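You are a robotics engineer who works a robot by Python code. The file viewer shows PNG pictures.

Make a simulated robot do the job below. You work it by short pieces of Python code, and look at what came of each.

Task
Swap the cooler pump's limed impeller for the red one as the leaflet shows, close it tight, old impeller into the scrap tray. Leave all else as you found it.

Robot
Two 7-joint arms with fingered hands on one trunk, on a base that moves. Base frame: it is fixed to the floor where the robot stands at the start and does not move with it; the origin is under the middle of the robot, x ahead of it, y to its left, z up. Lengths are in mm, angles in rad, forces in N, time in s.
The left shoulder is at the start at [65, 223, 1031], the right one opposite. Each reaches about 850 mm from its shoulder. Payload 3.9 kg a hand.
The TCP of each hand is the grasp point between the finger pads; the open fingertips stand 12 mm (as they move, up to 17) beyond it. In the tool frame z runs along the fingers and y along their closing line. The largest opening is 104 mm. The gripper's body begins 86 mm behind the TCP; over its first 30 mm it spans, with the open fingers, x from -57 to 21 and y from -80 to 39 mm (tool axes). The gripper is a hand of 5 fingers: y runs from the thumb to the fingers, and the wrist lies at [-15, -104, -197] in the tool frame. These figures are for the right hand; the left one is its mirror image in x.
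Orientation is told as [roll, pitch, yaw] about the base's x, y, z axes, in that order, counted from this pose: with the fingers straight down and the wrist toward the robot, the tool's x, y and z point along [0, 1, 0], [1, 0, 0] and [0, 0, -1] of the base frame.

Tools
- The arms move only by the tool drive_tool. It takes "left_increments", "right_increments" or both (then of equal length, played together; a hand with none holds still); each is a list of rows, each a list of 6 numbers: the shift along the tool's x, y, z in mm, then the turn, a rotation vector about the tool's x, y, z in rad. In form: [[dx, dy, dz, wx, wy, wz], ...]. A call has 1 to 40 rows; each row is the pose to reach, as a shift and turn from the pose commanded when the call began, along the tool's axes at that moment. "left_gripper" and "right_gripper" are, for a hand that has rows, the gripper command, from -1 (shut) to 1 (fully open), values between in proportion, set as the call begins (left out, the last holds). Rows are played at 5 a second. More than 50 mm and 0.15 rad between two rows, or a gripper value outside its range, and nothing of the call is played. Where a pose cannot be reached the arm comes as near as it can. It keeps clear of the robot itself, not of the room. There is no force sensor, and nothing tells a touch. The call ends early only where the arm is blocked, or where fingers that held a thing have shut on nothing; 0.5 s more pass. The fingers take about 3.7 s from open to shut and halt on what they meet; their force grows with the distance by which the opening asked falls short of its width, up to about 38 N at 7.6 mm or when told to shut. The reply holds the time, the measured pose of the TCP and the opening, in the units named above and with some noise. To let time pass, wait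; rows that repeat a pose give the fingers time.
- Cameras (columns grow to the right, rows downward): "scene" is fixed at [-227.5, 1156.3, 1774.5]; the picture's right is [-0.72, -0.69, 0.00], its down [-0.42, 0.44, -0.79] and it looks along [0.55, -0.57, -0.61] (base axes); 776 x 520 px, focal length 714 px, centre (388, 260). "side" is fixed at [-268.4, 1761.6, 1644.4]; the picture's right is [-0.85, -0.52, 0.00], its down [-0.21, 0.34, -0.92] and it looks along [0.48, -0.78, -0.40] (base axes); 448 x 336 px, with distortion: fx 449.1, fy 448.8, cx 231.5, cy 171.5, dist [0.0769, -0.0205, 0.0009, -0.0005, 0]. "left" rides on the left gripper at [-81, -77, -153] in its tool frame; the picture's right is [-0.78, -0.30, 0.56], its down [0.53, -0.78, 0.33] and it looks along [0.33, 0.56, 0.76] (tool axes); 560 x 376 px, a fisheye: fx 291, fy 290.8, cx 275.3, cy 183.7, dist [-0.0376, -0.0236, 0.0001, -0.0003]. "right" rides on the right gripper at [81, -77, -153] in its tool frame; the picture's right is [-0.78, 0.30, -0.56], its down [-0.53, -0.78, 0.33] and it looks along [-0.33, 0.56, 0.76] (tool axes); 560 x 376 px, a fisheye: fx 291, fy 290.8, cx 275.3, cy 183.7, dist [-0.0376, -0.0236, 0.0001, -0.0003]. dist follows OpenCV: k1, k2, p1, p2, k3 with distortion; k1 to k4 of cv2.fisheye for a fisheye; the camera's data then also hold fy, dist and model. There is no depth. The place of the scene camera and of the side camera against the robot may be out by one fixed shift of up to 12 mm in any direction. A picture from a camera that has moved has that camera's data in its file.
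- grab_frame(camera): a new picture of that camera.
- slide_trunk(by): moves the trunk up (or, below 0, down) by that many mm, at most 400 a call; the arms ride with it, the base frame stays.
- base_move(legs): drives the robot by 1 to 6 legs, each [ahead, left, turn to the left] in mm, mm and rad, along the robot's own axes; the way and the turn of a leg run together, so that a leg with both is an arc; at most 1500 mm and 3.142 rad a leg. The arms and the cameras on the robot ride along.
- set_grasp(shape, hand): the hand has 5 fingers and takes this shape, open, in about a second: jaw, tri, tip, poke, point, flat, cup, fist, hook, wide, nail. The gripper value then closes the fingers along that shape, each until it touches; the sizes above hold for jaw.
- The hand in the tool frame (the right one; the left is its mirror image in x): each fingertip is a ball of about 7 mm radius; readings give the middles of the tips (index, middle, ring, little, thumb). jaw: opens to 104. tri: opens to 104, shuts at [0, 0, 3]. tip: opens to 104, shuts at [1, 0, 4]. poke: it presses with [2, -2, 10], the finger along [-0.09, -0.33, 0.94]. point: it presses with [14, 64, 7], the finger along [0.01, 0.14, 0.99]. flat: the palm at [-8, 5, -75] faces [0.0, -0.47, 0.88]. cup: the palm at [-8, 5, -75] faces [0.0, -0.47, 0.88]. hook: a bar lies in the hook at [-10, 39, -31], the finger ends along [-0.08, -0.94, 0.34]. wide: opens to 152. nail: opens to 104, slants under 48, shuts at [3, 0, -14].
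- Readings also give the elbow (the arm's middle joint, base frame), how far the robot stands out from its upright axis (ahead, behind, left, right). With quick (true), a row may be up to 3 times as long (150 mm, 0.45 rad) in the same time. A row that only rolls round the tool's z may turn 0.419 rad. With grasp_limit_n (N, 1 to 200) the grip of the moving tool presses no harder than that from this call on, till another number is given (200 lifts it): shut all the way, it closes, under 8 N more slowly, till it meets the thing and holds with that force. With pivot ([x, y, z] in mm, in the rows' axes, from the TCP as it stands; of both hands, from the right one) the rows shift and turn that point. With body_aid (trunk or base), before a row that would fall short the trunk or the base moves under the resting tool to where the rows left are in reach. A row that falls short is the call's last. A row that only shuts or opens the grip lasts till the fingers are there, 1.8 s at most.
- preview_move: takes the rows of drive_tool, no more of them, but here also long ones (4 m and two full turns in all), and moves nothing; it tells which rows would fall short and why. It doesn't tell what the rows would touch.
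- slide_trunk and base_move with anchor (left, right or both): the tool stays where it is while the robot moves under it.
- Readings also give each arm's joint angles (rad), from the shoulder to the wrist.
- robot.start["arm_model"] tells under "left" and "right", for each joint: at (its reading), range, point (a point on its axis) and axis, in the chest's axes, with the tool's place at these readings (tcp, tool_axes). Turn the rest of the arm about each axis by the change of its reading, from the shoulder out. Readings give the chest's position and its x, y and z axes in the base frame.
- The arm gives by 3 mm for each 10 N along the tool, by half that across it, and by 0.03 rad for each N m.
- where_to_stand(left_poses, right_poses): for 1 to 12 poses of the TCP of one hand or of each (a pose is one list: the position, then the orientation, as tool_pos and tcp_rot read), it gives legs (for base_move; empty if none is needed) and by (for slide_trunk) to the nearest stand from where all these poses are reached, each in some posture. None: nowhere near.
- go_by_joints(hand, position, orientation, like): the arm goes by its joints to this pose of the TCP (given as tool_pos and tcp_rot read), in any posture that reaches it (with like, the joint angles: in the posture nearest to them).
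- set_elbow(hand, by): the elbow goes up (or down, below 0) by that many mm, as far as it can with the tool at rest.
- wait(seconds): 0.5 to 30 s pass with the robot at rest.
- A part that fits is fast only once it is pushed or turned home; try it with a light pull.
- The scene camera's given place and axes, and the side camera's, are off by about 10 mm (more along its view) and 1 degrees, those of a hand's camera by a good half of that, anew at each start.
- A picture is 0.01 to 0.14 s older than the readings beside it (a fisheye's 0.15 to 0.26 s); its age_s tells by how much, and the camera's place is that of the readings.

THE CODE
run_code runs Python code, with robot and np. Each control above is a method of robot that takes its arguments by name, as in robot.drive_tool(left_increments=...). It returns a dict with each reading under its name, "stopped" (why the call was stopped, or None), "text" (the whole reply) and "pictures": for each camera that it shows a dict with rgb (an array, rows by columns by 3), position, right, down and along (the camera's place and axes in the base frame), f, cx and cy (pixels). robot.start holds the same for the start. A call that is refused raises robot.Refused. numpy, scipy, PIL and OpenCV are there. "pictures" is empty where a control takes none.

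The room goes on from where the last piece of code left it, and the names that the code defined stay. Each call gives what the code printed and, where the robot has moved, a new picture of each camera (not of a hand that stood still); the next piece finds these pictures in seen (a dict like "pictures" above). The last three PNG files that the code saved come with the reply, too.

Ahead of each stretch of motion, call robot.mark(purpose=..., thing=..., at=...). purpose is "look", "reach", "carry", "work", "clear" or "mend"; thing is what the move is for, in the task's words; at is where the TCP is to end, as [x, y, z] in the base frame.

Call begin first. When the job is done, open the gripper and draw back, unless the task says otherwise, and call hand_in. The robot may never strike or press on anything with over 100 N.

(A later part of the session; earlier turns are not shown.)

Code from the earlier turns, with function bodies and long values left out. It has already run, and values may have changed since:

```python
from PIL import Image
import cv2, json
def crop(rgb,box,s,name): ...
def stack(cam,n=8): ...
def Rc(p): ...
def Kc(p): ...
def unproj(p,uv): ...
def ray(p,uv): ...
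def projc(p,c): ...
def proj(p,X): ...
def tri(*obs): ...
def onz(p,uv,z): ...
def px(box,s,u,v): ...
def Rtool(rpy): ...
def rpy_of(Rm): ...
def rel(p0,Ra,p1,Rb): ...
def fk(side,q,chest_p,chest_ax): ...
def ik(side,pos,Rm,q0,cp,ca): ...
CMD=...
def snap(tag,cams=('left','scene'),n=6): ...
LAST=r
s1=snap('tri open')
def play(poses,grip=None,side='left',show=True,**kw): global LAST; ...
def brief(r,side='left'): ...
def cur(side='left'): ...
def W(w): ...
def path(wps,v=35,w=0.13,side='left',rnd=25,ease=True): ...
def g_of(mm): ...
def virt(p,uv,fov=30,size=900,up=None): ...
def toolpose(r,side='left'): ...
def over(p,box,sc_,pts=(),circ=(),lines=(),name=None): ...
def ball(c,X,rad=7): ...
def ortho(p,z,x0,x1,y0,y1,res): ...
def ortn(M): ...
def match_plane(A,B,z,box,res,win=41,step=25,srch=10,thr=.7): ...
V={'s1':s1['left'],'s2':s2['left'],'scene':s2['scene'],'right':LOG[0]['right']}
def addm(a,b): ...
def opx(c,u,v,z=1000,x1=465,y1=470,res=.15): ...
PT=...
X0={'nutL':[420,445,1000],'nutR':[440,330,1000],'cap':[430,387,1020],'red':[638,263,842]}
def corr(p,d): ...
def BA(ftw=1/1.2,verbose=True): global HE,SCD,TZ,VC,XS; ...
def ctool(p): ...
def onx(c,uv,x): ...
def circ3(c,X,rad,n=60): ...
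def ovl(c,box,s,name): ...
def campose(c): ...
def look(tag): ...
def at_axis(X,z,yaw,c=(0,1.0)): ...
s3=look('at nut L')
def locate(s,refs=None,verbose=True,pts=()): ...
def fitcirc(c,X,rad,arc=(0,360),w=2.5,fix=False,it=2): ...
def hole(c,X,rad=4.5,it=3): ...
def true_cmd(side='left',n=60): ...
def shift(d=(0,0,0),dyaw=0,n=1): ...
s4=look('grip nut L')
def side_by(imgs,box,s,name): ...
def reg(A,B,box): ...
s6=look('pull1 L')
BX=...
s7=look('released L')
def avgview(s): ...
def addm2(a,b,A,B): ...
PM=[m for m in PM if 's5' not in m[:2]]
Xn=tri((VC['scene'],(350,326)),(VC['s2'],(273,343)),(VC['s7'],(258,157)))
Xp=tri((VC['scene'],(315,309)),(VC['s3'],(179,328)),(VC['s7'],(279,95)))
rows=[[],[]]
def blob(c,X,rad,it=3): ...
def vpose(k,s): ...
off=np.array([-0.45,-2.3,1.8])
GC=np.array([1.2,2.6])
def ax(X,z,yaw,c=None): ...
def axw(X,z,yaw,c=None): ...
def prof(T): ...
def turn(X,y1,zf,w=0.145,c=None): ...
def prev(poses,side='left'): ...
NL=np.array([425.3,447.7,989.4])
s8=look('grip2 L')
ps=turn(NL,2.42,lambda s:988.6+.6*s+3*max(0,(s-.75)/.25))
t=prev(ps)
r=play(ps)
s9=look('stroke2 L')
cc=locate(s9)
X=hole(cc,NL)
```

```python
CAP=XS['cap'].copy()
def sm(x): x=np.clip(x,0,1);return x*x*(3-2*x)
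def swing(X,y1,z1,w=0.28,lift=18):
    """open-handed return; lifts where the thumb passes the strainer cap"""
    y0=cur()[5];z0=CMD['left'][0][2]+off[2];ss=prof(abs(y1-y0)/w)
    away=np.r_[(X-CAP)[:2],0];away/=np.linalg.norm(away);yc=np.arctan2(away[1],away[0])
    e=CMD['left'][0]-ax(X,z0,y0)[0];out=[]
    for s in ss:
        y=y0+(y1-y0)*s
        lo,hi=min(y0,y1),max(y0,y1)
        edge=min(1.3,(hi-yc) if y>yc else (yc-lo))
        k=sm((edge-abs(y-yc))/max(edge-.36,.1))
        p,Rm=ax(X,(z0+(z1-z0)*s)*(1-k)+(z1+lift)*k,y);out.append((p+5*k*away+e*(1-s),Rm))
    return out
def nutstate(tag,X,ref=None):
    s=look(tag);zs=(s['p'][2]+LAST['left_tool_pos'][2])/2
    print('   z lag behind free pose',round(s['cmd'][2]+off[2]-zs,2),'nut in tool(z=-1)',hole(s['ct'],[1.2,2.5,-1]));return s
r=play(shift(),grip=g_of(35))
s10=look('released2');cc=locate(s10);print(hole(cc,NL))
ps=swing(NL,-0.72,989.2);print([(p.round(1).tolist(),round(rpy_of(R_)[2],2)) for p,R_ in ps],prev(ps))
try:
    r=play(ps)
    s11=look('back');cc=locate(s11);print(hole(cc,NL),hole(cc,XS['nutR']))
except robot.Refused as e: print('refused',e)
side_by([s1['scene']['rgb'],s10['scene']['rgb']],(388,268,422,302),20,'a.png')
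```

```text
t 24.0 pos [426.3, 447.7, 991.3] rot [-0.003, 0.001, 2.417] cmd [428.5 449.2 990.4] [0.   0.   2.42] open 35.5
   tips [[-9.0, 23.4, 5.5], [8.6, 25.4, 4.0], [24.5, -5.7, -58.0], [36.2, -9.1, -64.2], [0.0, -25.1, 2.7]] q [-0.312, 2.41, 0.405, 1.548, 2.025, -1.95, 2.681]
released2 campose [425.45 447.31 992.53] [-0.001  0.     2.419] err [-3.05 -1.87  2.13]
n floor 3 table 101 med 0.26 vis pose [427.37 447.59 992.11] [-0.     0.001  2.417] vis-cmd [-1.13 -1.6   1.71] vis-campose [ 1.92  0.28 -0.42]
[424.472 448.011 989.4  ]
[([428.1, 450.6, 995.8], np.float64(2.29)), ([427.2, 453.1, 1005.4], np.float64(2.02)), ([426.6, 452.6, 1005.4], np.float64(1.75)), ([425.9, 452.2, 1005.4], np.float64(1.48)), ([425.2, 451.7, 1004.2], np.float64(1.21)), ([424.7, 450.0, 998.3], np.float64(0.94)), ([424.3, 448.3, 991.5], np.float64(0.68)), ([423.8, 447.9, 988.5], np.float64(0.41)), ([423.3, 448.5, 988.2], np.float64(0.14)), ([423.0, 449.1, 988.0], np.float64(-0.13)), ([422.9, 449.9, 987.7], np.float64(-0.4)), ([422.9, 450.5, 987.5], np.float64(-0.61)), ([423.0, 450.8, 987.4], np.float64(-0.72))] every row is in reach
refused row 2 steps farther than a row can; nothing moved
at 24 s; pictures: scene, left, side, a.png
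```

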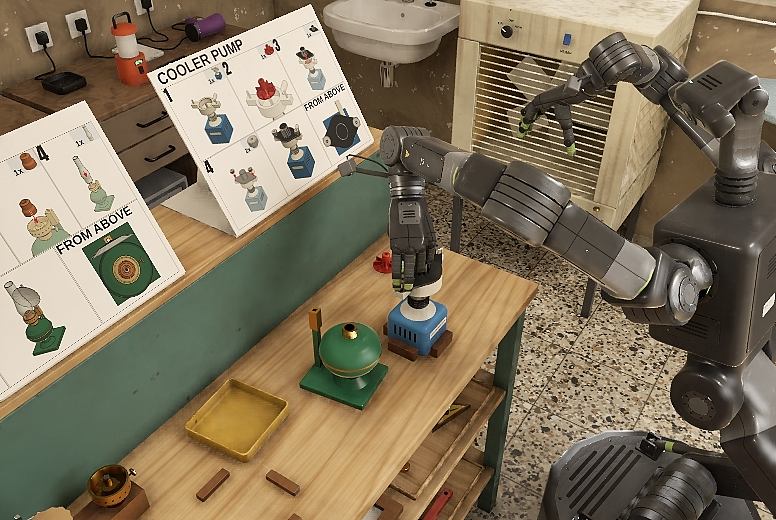

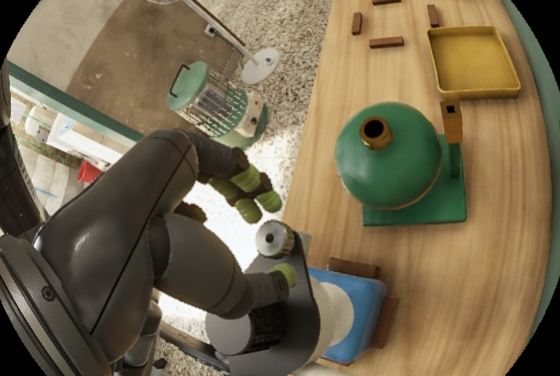

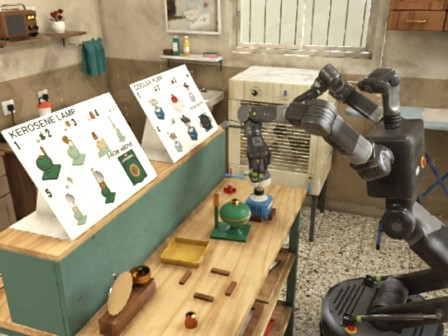

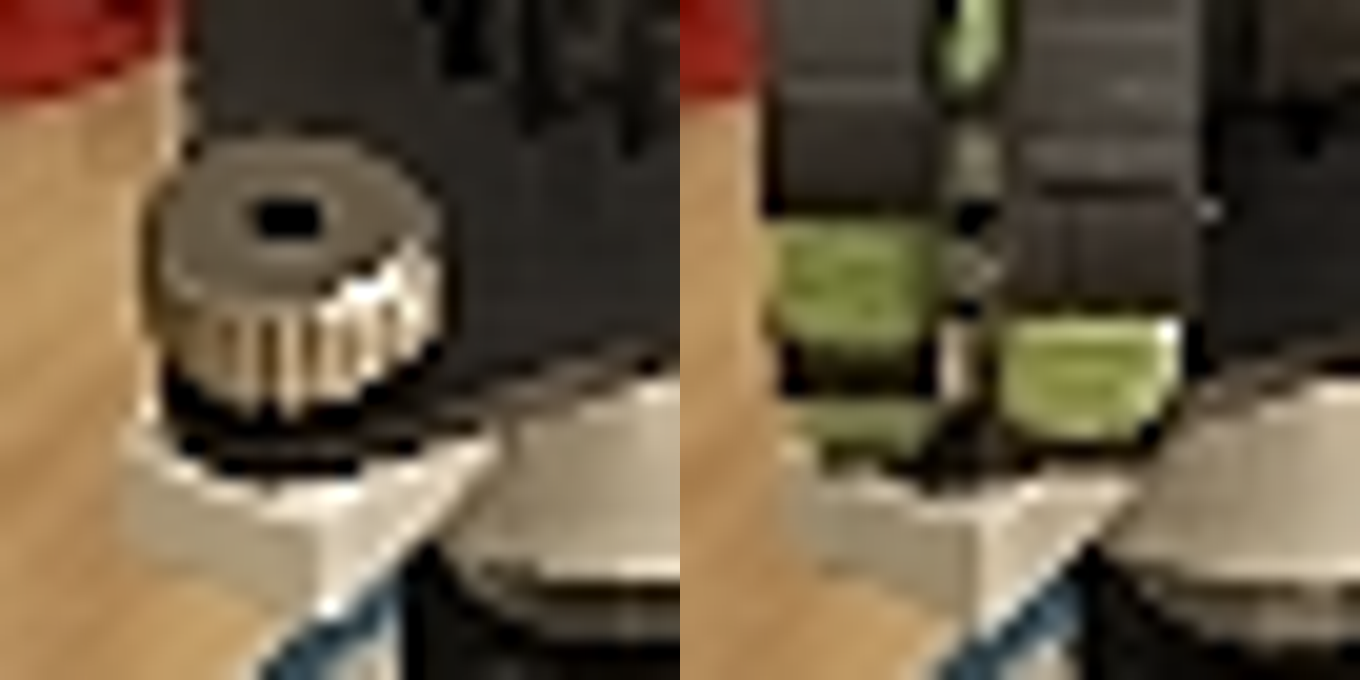

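```python
def prof(T,a=3.,b=3.):
    n=1
    while True:
        sp=np.array([min(1,(i+1)/a,(n-i)/b) for i in range(n)])
        if sp.sum()>=T: return np.cumsum(sp)/sp.sum()
        n+=1
ps=swing(NL,-0.72,989.2,w=.25)
r=play(ps,quick=True)
r=play(shift(),grip=-1,grasp_limit_n=15)
s11=look('grip3');cc=locate(s11);print(hole(cc,NL),hole(cc,XS['nutR']))
ovl(cc,(220,60,400,320),4,'a.png')
```

```text
t 27.5 pos [422.3, 448.7, 988.9] rot [-0.005, 0.003, -0.721] cmd [423.  450.8 987.4] [ 0.    0.   -0.72] open 35.5
   tips [[-9.0, 23.4, 5.5], [8.6, 25.4, 4.0], [24.9, -7.7, -54.1], [35.7, -9.4, -61.9], [0.0, -25.1, 2.7]] q [0.873, 1.424, -0.044, 1.695, 1.848, -1.649, -0.438]
t 29.6 pos [421.8, 448.3, 988.9] rot [-0.003, 0.004, -0.72] cmd [423.  450.8 987.4] [ 0.    0.   -0.72] open 20.9
   tips [[-8.6, 17.3, 4.6], [10.6, 18.9, 2.8], [24.1, -8.1, -61.7], [36.2, -8.0, -67.0], [0.1, -13.5, 1.4]] q [0.869, 1.424, -0.04, 1.698, 1.847, -1.648, -0.435]
grip3 campose [421.78 447.09 987.53] [-0.005  0.002 -0.721] err [-1.22 -3.72  0.13]
n floor 344 table 116 med 0.08 vis pose [421.77 448.46 988.08] [-0.005  0.002 -0.72 ] vis-cmd [-1.24 -2.35  0.68] vis-campose [-0.01  1.37  0.55]
[425.704 447.834 989.4  ] [446.418 329.501 989.015]
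at 30 s; pictures: scene, left, side, a.png
```

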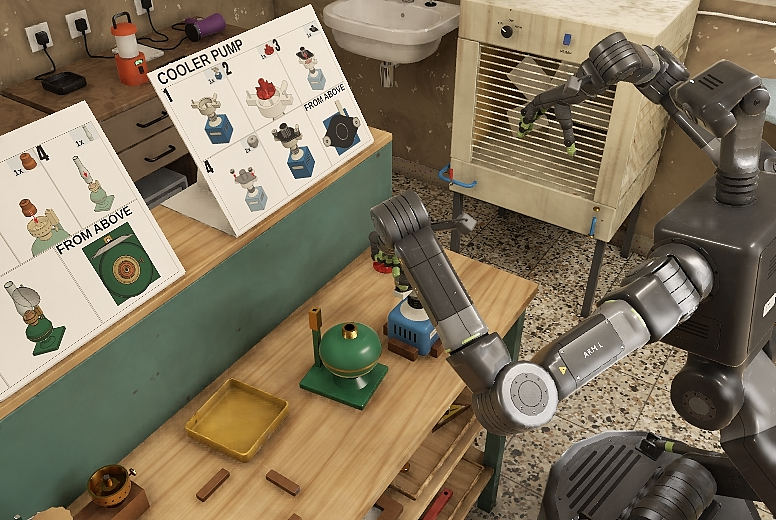

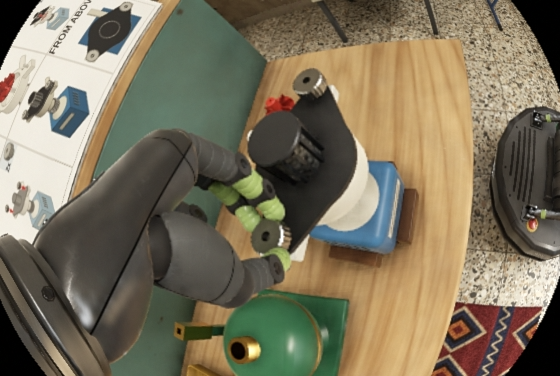

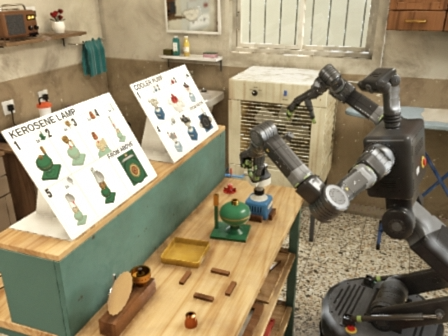

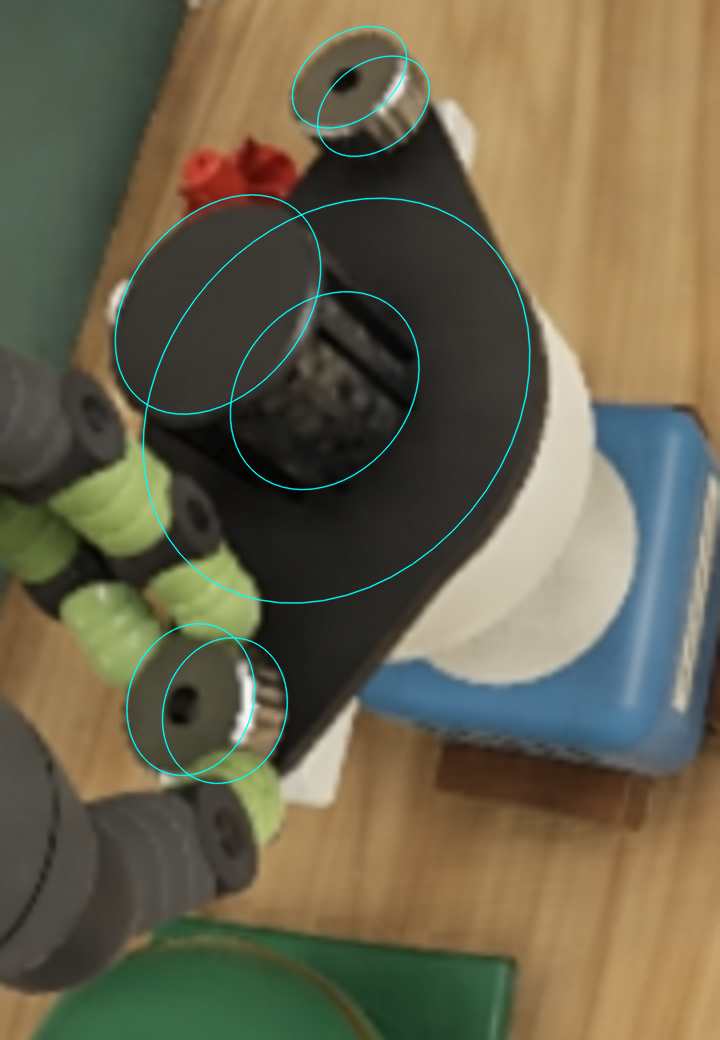

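```python
print(LAST['left_elbow'])
def prof(T,a=2.,b=2.5):
    n=1
    while True:
        sp=np.array([min(1,(i+1)/a,(n-i)/b) for i in range(n)])
        if sp.sum()>=T: return np.cumsum(sp)/sp.sum()
        n+=1
ps=turn(NL,2.42,lambda s:989.2+.5*s+2.5*sm((s-.75)/.2));t=prev(ps);print(t)
assert 'every' in t
r=play(ps);print(r['left_elbow'])
s12=nutstate('stroke3 L',NL);cc=locate(s12);print(hole(cc,NL))
side_by([s9['scene']['rgb'],s12['scene']['rgb']],(388,268,422,302),20,'a.png')
side_by([s9['left']['rgb'],s12['left']['rgb']],(230,180,330,290),7,'b.png')
```

```text
[110.9, 546.5, 1006.6]
every row is in reach
t 34.6 pos [427.5, 448.3, 989.7] rot [0.0, 0.002, 2.42] cmd [428.5 449.2 990.4] [0.   0.   2.42] open 18.3
   tips [[-8.9, 15.9, 3.5], [9.4, 17.5, 4.3], [26.4, -3.2, -66.3], [37.3, -5.0, -71.6], [1.6, -14.9, 3.0]] q [-0.295, 2.452, 0.339, 1.552, 2.065, -1.901, 2.663]
[203.7, 424.1, 1248.6]
stroke3 L campose [427.7  448.29 989.8 ] [-0.     0.001  2.42 ] err [-0.79 -0.89 -0.6 ]
   z lag behind free pose 2.45 nut in tool(z=-1) [ 1.45  2.44 -1.  ]
n floor 0 table 33 med 0.6 vis pose [427.09 446.8  988.8 ] [-0.     0.007  2.4  ] vis-cmd [-1.4  -2.39 -1.6 ] vis-campose [-0.61 -1.5  -1.  ]
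[424.02 447.35 989.4 ]
at 35 s; pictures: scene, left, side, a.png, b.png
```

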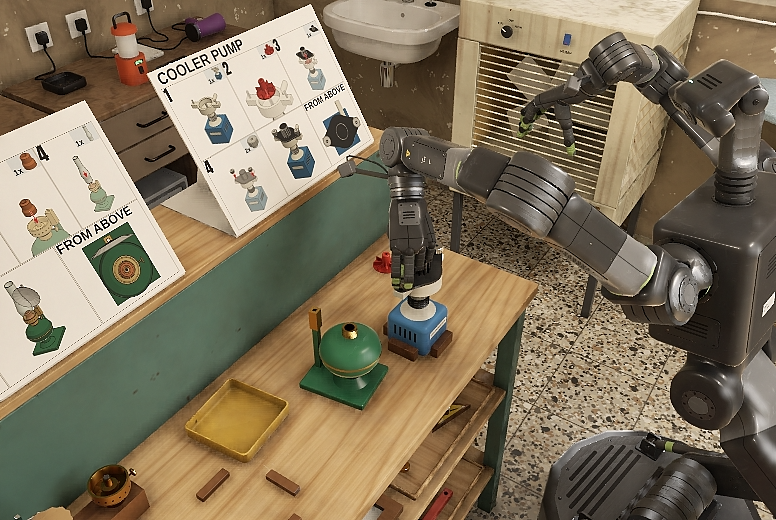

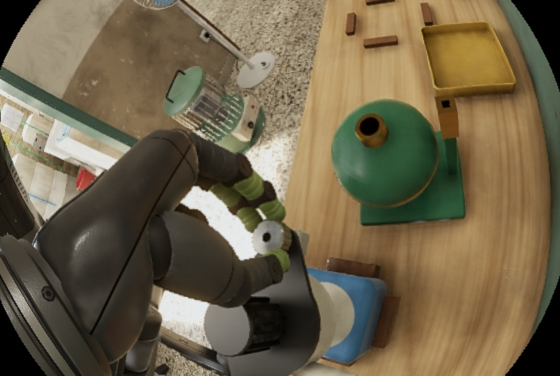

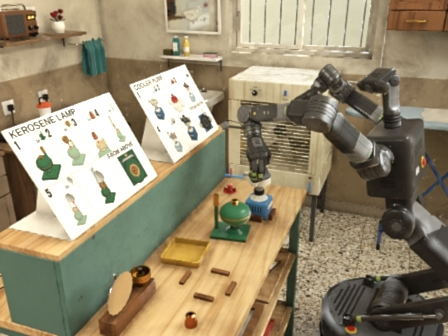

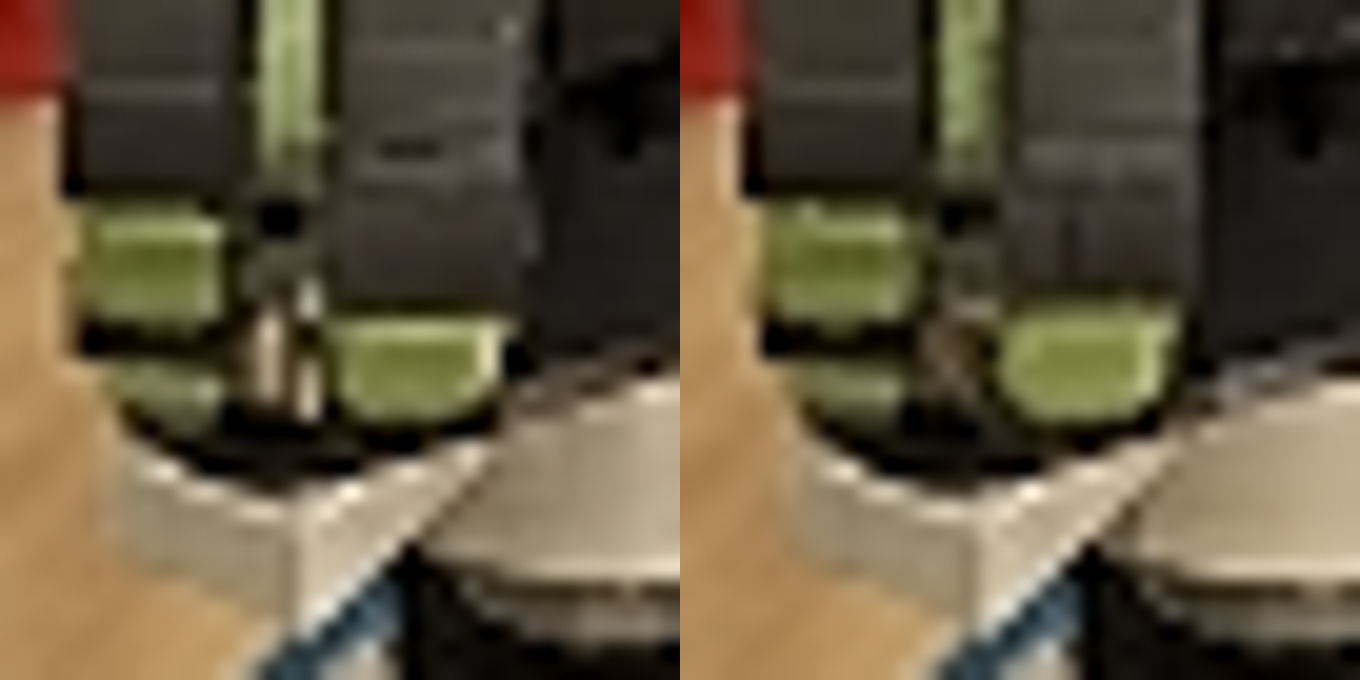

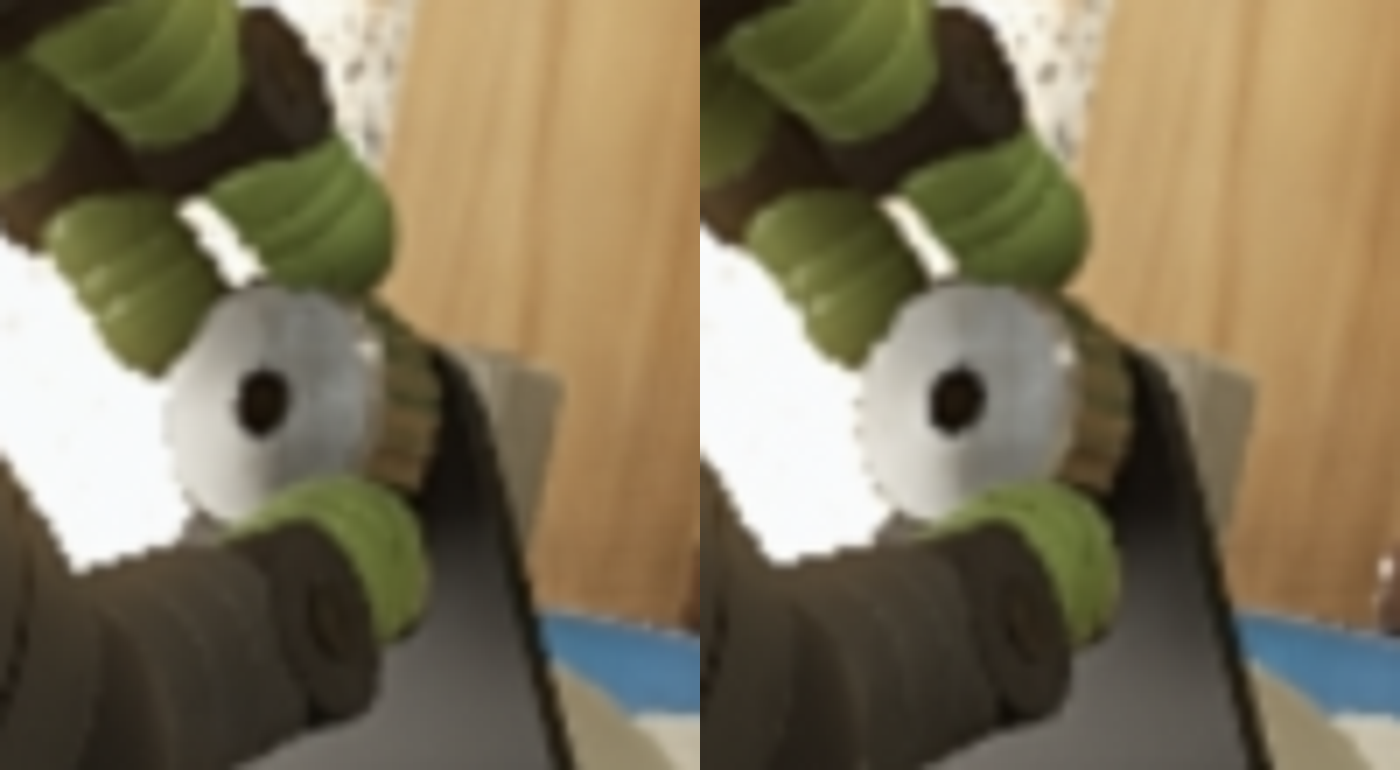

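```python
HB=dict(hole=(260,230,275,245),nutedge=(250,232,262,248),ear=(299,226,315,245),capedge=(200,310,225,350),plateedge=(295,240,312,275),cap=(205,305,260,355))
for nm,bx in HB.items(): print(nm,reg(s9['left']['rgb'],s12['left']['rgb'],bx))
for nm,bx in dict(hole=(260,230,275,245),ear=(293,240,312,266),nutR=(300,72,322,92)).items(): print(nm,reg(s8['left']['rgb'],s11['left']['rgb'],bx))
print(proj(s12['ct'],[[1.3,2.4,-1],[1.3,2.4,-2]]))
# knurl pattern unwrapped, in tool frame
def knurl(s,ct=None):
    ct=ctool(s['left']);X=hole(ct,[1.2,2.5,-1]);t=np.radians(np.linspace(160,290,520));z=np.linspace(-1,12,78)
    T,Z=np.meshgrid(t,z);Pp=X+np.c_[12.5*np.cos(T.ravel()),12.5*np.sin(T.ravel()),Z.ravel()]
    m=proj(ct,Pp).reshape(T.shape+(2,)).astype(np.float32);o=cv2.remap(s['left']['rgb'],m[...,0],m[...,1],cv2.INTER_CUBIC).astype(float)
    return np.clip((o-o[25:55,130:390].mean())/o[25:55,130:390].std()*45+120,0,255).astype(np.uint8)
Image.fromarray(np.vstack([knurl(s) for s in (s4,s6,s8,s9,s11,s12)])).resize((1040,936)).save('a.png')
```

```text
hole (array([-0.97, -0.12]), np.float64(0.15))
nutedge (array([-0.37, -1.33]), np.float64(0.22))
ear (array([-0.59,  0.02]), np.float64(0.09))
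capedge (array([-0.63,  0.3 ]), np.float64(0.11))
plateedge (array([-0.68,  0.06]), np.float64(0.1))
cap (array([-0.46, -0.53]), np.float64(0.13))
hole (array([-1.15, -0.58]), np.float64(0.23))
ear (array([-0.86, -0.39]), np.float64(0.07))
nutR (array([-1.29,  0.38]), np.float64(0.22))
[[266.645 236.66 ]
 [265.738 236.379]]
at 35 s; pictures: a.png
```

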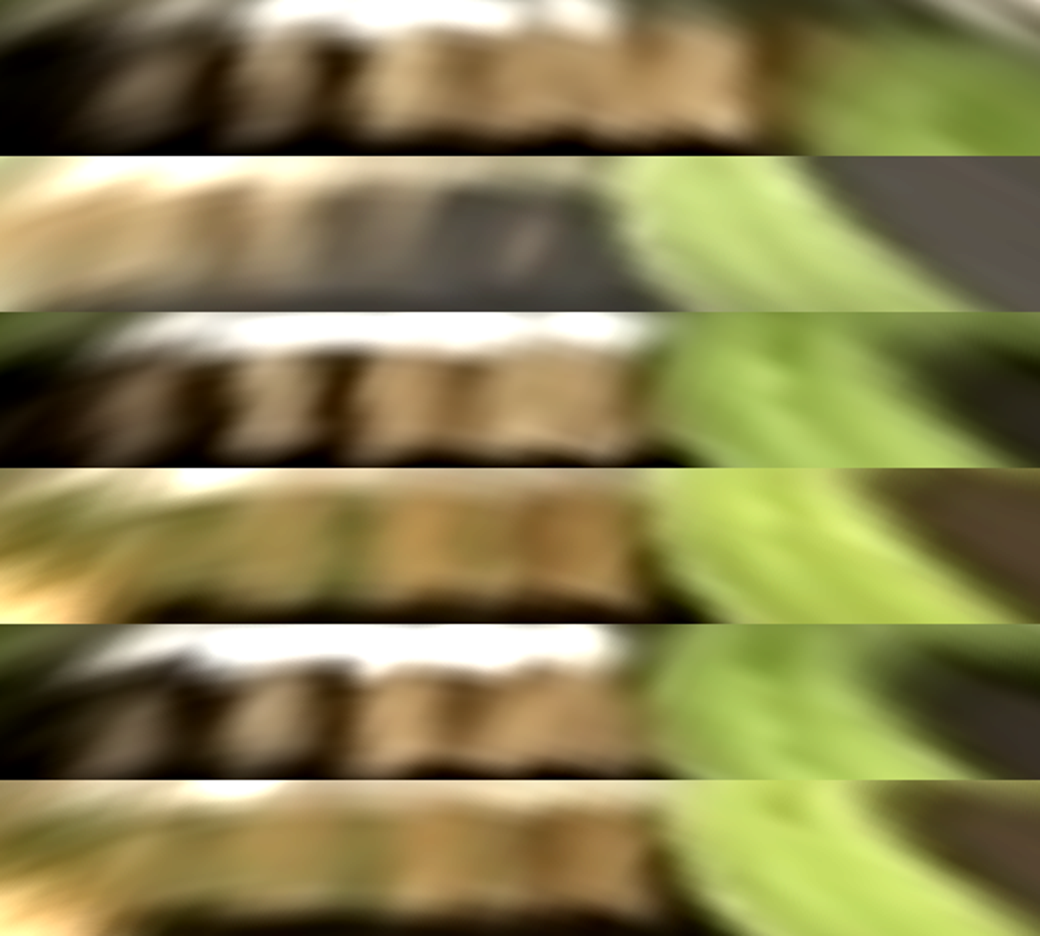

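```python
def rise(sa,sb,ear=(299,226,315,245)):
    best=None
    h=reg(sa['left']['rgb'],sb['left']['rgb'],HB['hole']);e=reg(sa['left']['rgb'],sb['left']['rgb'],ear)
    return round(float(-(h[0][0]-e[0][0])/0.91),2),h,e
zg=989.6;last=s12;turnsL=1.93+2*3.14;SL=[]
for i in range(3):
    play(shift(),grip=g_of(35),show=False)
    play(swing(NL,-0.72,zg,w=.148),show=False)
    r=play(shift(),grip=-1,grasp_limit_n=15,show=False)
    sg=look('grip');locate(sg);print('  open',r['left_opening'],hole(sg['cv'],NL),hole(sg['cv'],XS['nutR']),r['left_elbow'])
    assert r['left_opening']>15
    r=play(turn(NL,2.42,lambda s:zg+.4*s+2.5*sm((s-.75)/.2),w=.148));turnsL+=3.14
    s_=nutstate('stroke',NL);SL.append((sg,s_));rs=rise(last,s_);print('turns',turnsL/6.283,'rise',rs);last=s_;zg+=.4
    if r['stopped'] or rs[0]>1.1 or s_['cmd'][2]+off[2]-(s_['p'][2]+r['left_tool_pos'][2])/2<1.3: break
side_by([s12['scene']['rgb'],last['scene']['rgb']],(388,268,422,302),20,'a.png')
side_by([s12['left']['rgb'],last['left']['rgb']],(230,180,330,290),7,'b.png')
```

```text
grip campose [421.59 448.1  988.02] [-0.003 -0.003 -0.719] err [-1.41 -2.71  0.22]
n floor 340 table 120 med 0.09 vis pose [422.08 448.92 988.1 ] [-0.004 -0.001 -0.719] vis-cmd [-0.93 -1.9   0.3 ] vis-campose [0.48 0.82 0.08]
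  open 20.5 [425.935 447.742 989.4  ] [446.12  328.971 989.015] [117.7, 546.9, 995.4]
t 48.0 pos [427.3, 447.5, 990.3] rot [0.004, 0.001, 2.423] cmd [428.5 449.2 990.7] [0.   0.   2.42] open 18.7
   tips [[-9.9, 16.2, 4.1], [7.5, 18.1, 2.7], [25.0, -3.5, -65.9], [36.6, -5.9, -70.0], [0.8, -15.3, 2.5]] q [-0.293, 2.456, 0.335, 1.546, 2.07, -1.901, 2.656]
stroke campose [426.58 447.11 990.1 ] [ 0.005 -0.     2.422] err [-1.91 -2.08 -0.6 ]
   z lag behind free pose 2.3 nut in tool(z=-1) [ 1.27   2.617 -1.   ]
turns 1.8064618812669109 rise (0.69, (array([ 0.1 , -0.37]), np.float64(0.17)), (array([0.73, 0.58]), np.float64(0.1)))
grip campose [422.32 449.35 989.38] [-0.003  0.002 -0.717] err [-0.68 -1.46  1.18]
n floor 345 table 110 med 0.09 vis pose [421.69 449.38 989.02] [-0.005  0.003 -0.718] vis-cmd [-1.31 -1.43  0.82] vis-campose [-0.63  0.04 -0.36]
  open 19.0 [426.426 447.844 989.4  ] [446.254 329.1   989.015] [107.3, 546.1, 1011.3]
t 61.6 pos [428.7, 446.5, 991.4] rot [0.003, 0.001, 2.42] cmd [428.5 449.2 991.1] [0.   0.   2.42] open 18.2
   tips [[-8.5, 17.9, 3.4], [10.3, 19.1, 4.0], [24.8, -4.2, -65.3], [37.7, -6.3, -70.7], [0.3, -13.7, 3.1]] q [-0.297, 2.454, 0.342, 1.55, 2.065, -1.902, 2.662]
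stroke campose [426.46 447.17 990.87] [ 0.001 -0.003  2.419] err [-2.04 -2.01 -0.23]
   z lag behind free pose 1.76 nut in tool(z=-1) [ 1.346  3.326 -1.   ]
turns 2.3062231418112367 rise (0.11, (array([-0.46, -0.89]), np.float64(0.16)), (array([-0.36, -1.89]), np.float64(0.15)))
grip campose [422.72 446.51 990.1 ] [-0.005 -0.003 -0.72 ] err [-0.28 -4.3   1.5 ]
n floor 347 table 120 med 0.08 vis pose [422.7  448.03 990.  ] [-0.005 -0.002 -0.72 ] vis-cmd [-0.3  -2.78  1.4 ] vis-campose [-0.02  1.52 -0.1 ]
  open 19.5 [426.766 447.747 989.4  ] [446.959 329.149 989.015] [118.7, 544.1, 996.0]
t 74.8 pos [428.8, 447.5, 992.2] rot [0.001, -0.002, 2.422] cmd [428.5 449.2 991.5] [0.   0.   2.42] open 18.0
   tips [[-9.3, 16.1, 4.0], [8.5, 17.5, 3.8], [25.1, -4.7, -65.1], [37.5, -5.8, -71.7], [0.3, -15.2, 1.6]] q [-0.288, 2.461, 0.33, 1.545, 2.072, -1.904, 2.651]
stroke campose [427.42 448.2  992.19] [ 0.002 -0.003  2.421] err [-1.07 -0.99  0.69]
   z lag behind free pose 1.1 nut in tool(z=-1) [ 1.41   1.886 -1.   ]
turns 2.8059844023555627 rise (0.51, (array([0.66, 1.92]), np.float64(0.13)), (array([1.12, 2.49]), np.float64(0.18)))
at 75 s; pictures: scene, side, a.png, b.png
```

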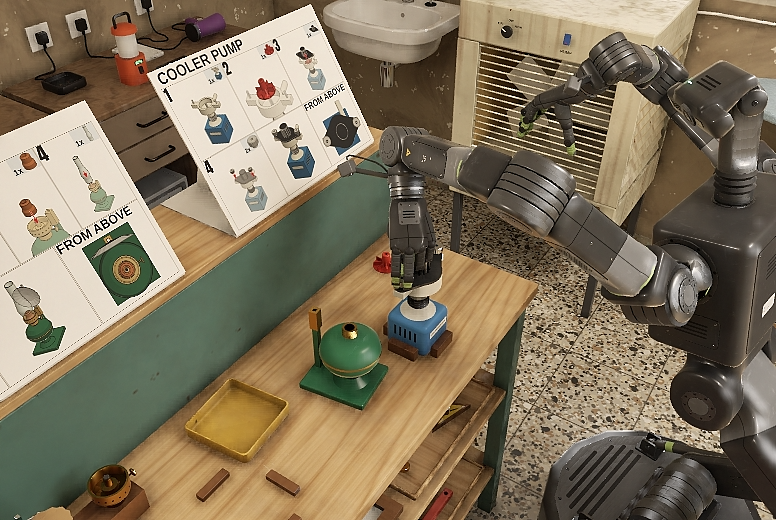

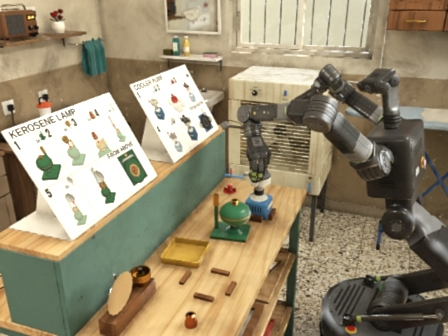

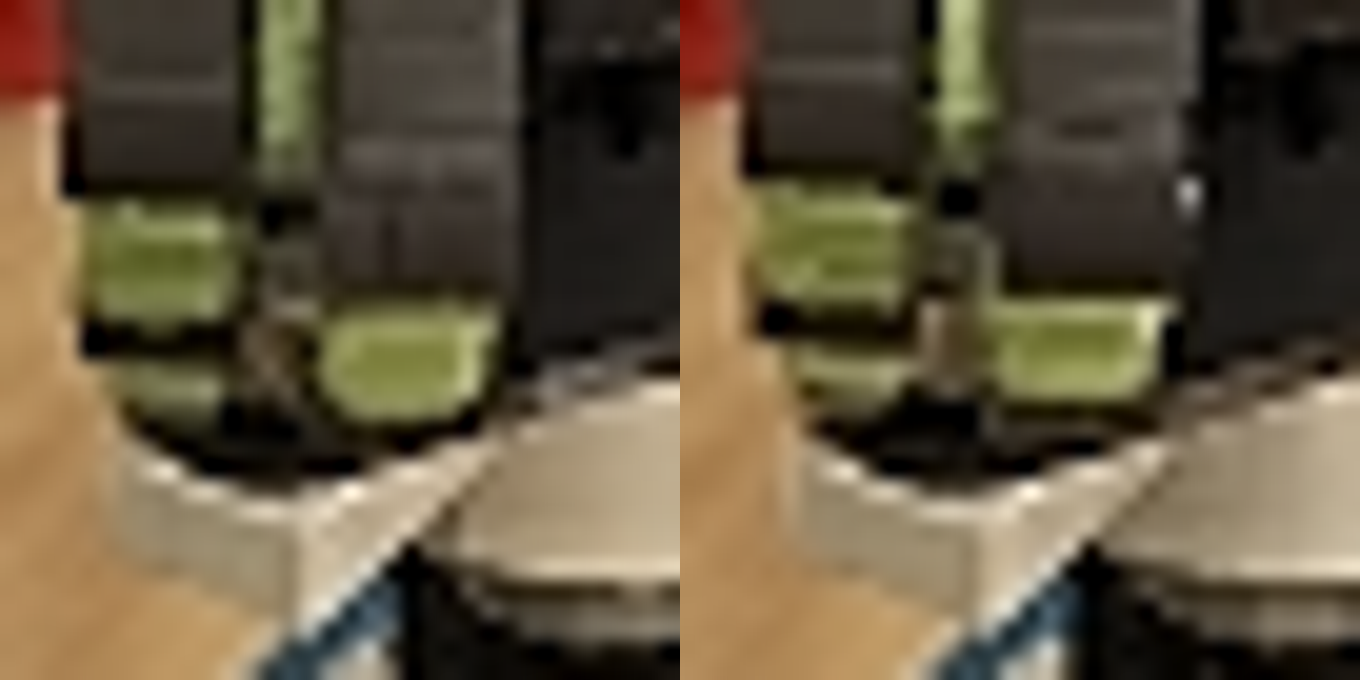

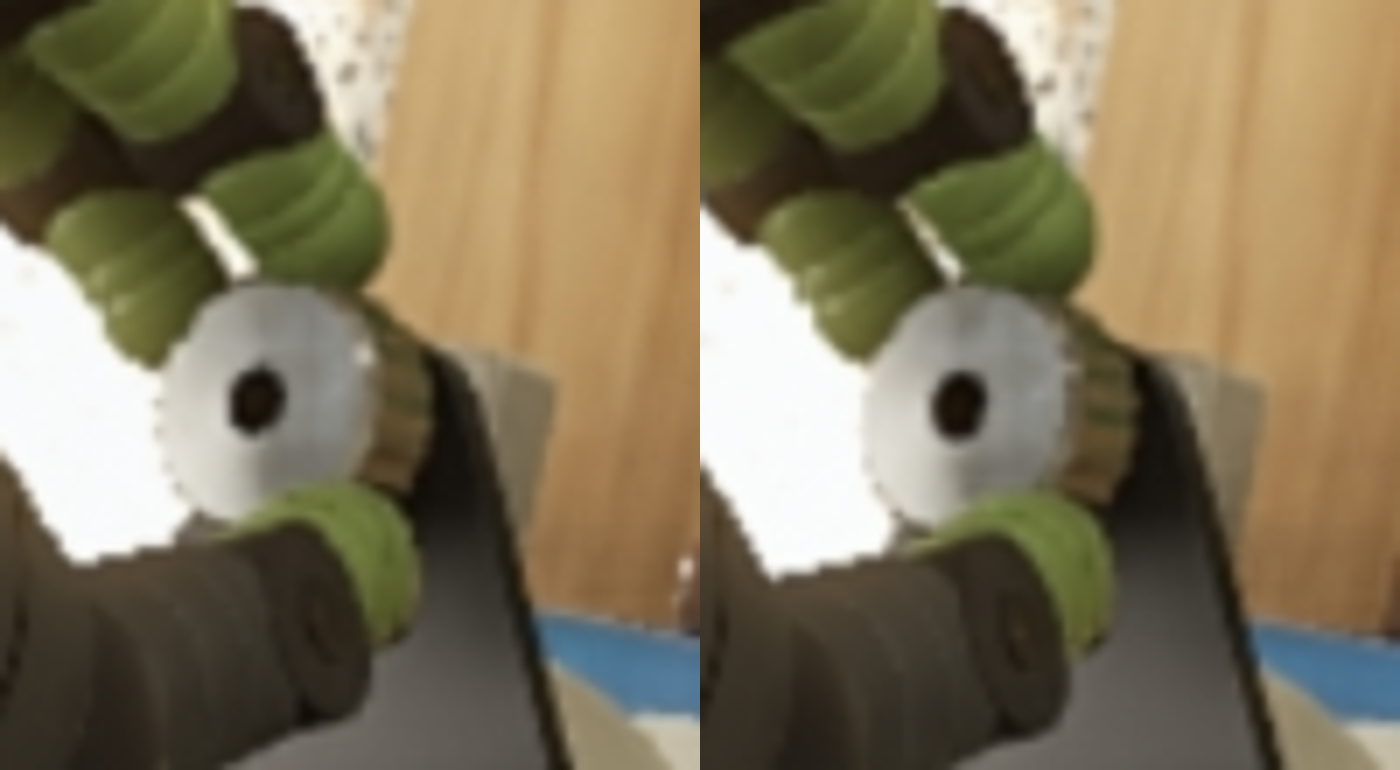

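```python
r=play(shift([0,0,2.2],n=2)+[(CMD['left'][0]+[0,0,2.3],CMD['left'][1])])
s13=nutstate('pull',NL);print(rise(last,s13))
side_by([last['scene']['rgb'],s13['scene']['rgb']],(388,268,422,302),20,'a.png')
side_by([last['left']['rgb'],s13['left']['rgb']],(230,180,330,290),7,'b.png')
```

```text
t 75.4 pos [427.4, 447.8, 992.9] rot [0.004, 0.001, 2.418] cmd [428.5 449.2 993.8] [0.   0.   2.42] open 17.7
   tips [[-9.3, 16.1, 4.0], [8.5, 17.5, 3.8], [25.1, -4.7, -65.1], [37.5, -5.8, -71.7], [-0.3, -14.6, 2.1]] q [-0.284, 2.461, 0.332, 1.548, 2.072, -1.906, 2.651]
pull campose [426.64 448.45 992.18] [ 0.002 -0.005  2.42 ] err [-1.85 -0.73 -1.62]
   z lag behind free pose 3.06 nut in tool(z=-1) [ 0.83   1.689 -1.   ]
(-0.26, (array([ 0.76, -0.12]), np.float64(0.22)), (array([0.52, 0.23]), np.float64(0.15)))
at 75 s; pictures: scene, side, a.png, b.png
```

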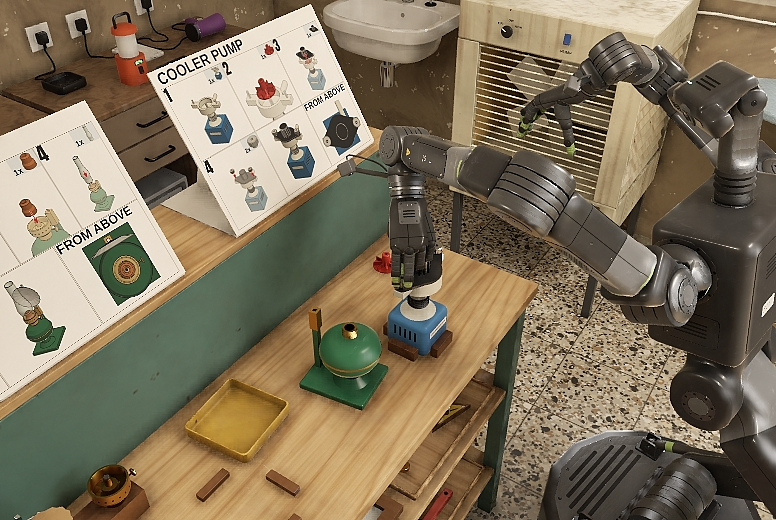

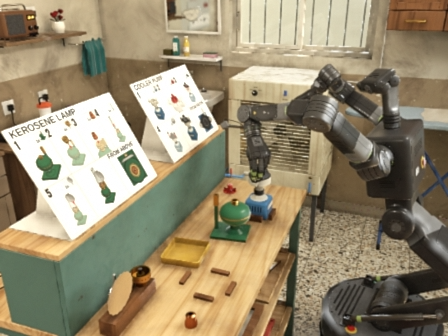

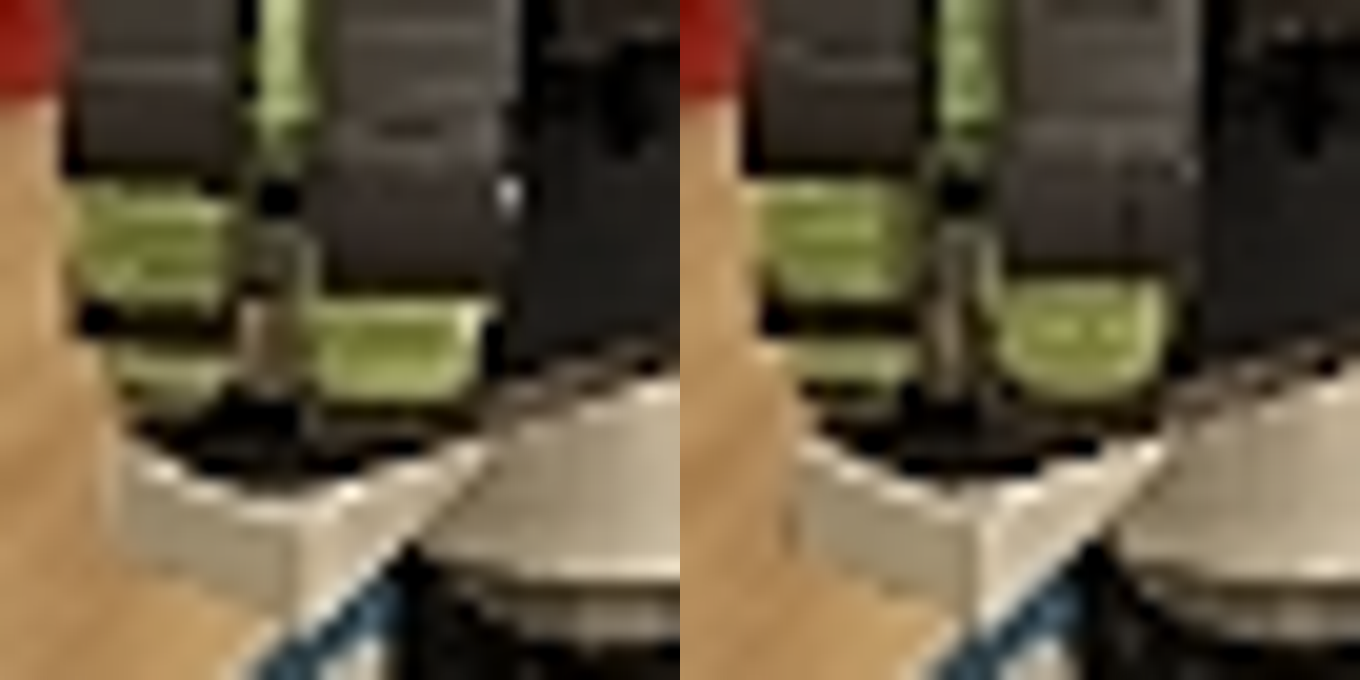

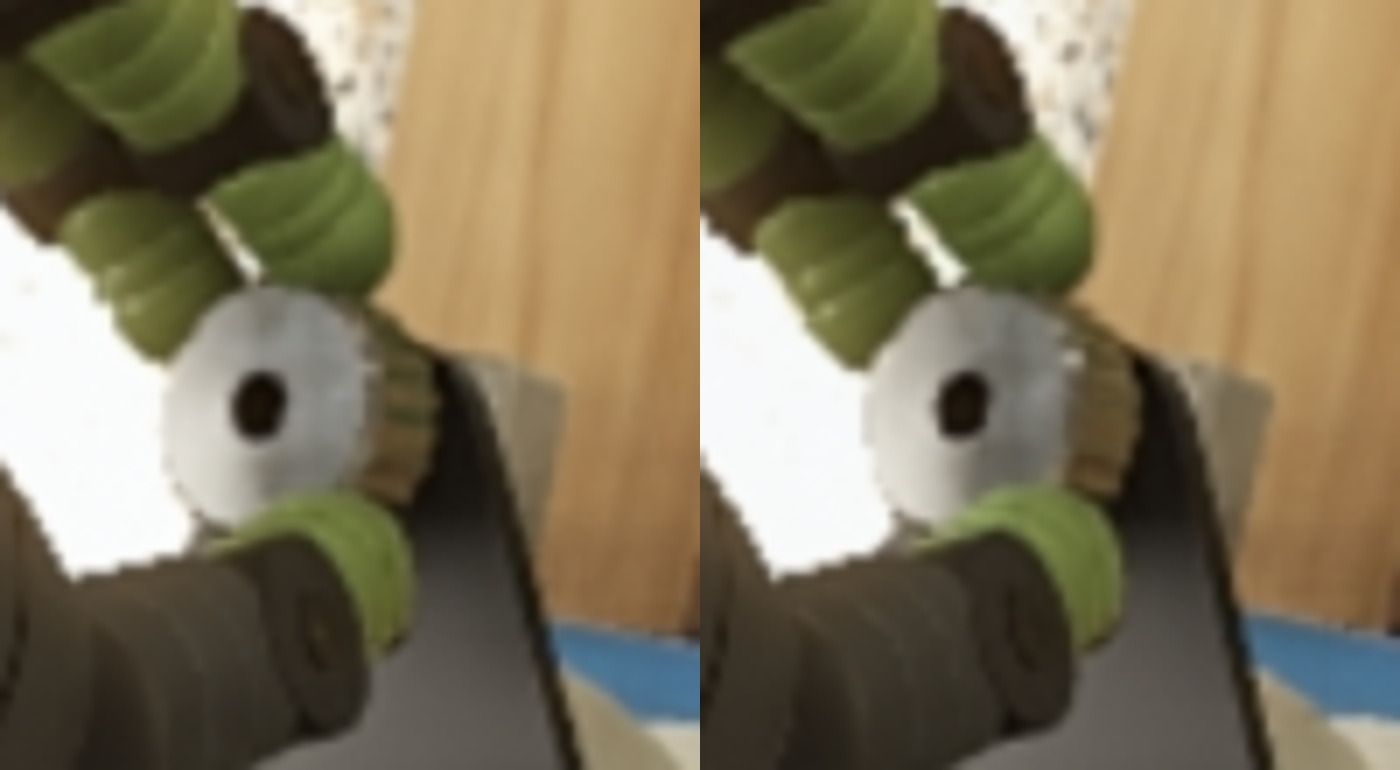

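```python
def playp(seq,c=None,grip=None,show=False,**kw):
    """seq: (pivot point in the seen frame, yaw); tool stays upright"""
    global LAST
    c=GC if c is None else np.array(c);p0,Ra=CMD['left'];y0=cur()[5];P0=p0+off+Ra@np.r_[c,0]
    rows=[[round(float(x),4) for x in list(Ra.T@(np.array(P)-P0))+[0,0,-(y-y0)]] for P,y in seq]
    a=dict(left_increments=rows,pivot=[float(c[0]),float(c[1]),0.])
    if grip is not None: a['left_gripper']=float(grip)
    r=robot.drive_tool(**a,**kw);LAST=r
    if r['stopped']: print('STOPPED',r['text']);raise RuntimeError(r['stopped'])
    P,y=seq[-1];CMD['left']=ax(P,P[2],y,c)
    if show: brief(r)
    return r
def steps(total,head,tail,w):
    m=total-sum(head)-sum(tail);n=int(np.ceil(m/w));return np.cumsum(list(head)+[m/n]*n+list(tail))
def stroke(X,y1,z0,z1,w=.26):
    y0=cur()[5];sg=np.sign(y1-y0);a=steps(abs(y1-y0),[.08,.145,.21],[.2,.145,.11,.06,.02],w);n=len(a)
    zz=[z0]*(n-4)+[z0+(z1-z0)*k for k in(.4,.8,1,1)]
    return [(np.r_[X[:2],z],y0+sg*t) for z,t in zip(zz,a)]
def back(X,y1,z1,w=.34,lift=18):
    y0=cur()[5];sg=np.sign(y1-y0);a=steps(abs(y1-y0),[.04,.09,.145,.24],[.24,.145,.09,.04],w);n=len(a)
    away=np.r_[(X-CAP)[:2],0];away/=np.linalg.norm(away)
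    P0=CMD['left'][0]+off+CMD['left'][1]@np.r_[GC,0];P1=np.r_[X[:2],z1];Pm=P1+[0,0,lift]+4*away
    PP=[P0+(Pm-P0)*k for k in(.4,.8,1)]+[Pm]*(n-6)+[Pm+(P1-Pm)*k for k in(.25,.7,1)]
    return [(P,y0+sg*t) for P,t in zip(PP,a)]
def unscrew(X,ya,yb,zg,pull=2.8,force=15):
    play(shift(),grip=g_of(35),show=False)
    playp(back(X,ya,zg))
    r=play(shift(),grip=-1,grasp_limit_n=force,show=False)
    sg=look('grip');locate(sg);print('  open',r['left_opening'],hole(sg['cv'],NL),hole(sg['cv'],XS['nutR']),'tool',hole(sg['ct'],[1.2,2.5,-1]),r['left_elbow'])
    assert r['left_opening']>15
    r=playp(stroke(X,yb,zg+.3,zg+.5+pull),show=True)
    return sg,nutstate('stroke',X)
zg=991.4
sg,s_=unscrew(NL,-0.72,2.42,zg);turnsL+=3.14;print(turnsL/6.283,rise(last,s_))
side_by([last['scene']['rgb'],s_['scene']['rgb']],(388,268,422,302),20,'a.png')
side_by([last['left']['rgb'],s_['left']['rgb']],(230,180,330,290),7,'b.png');last=s_
```

```text
grip campose [422.51 447.48 991.43] [-0.    -0.002 -0.72 ] err [-0.49 -3.33  1.83]
n floor 350 table 100 med 0.09 vis pose [422.54 448.34 990.27] [-0.001 -0.001 -0.72 ] vis-cmd [-0.46 -2.47  0.67] vis-campose [ 0.03  0.86 -1.15]
  open 17.6 [427.026 447.748 989.4  ] [446.781 329.353 989.015] tool [ 1.449  2.799 -1.   ] [78.1, 547.2, 1063.2]
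t 85.8 pos [428.7, 447.7, 992.0] rot [0.0, 0.001, 2.419] cmd [428.5 449.2 992.9] [0.   0.   2.42] open 16.0
   tips [[-9.4, 16.2, 4.6], [8.8, 17.2, 3.9], [25.5, -3.2, -66.1], [37.6, -5.6, -71.4], [0.6, -14.3, 3.7]] q [-0.3, 2.433, 0.374, 1.545, 2.046, -1.932, 2.669]
stroke campose [427.28 447.58 991.96] [ 0.001 -0.     2.419] err [-1.22 -1.6  -0.94]
   z lag behind free pose 2.72 nut in tool(z=-1) [ 1.362  1.692 -1.   ]
3.3057456628998887 (0.08, (array([0.17, 0.2 ]), np.float64(0.2)), (array([0.24, 0.42]), np.float64(0.11)))
at 86 s; pictures: scene, side, a.png, b.png
```

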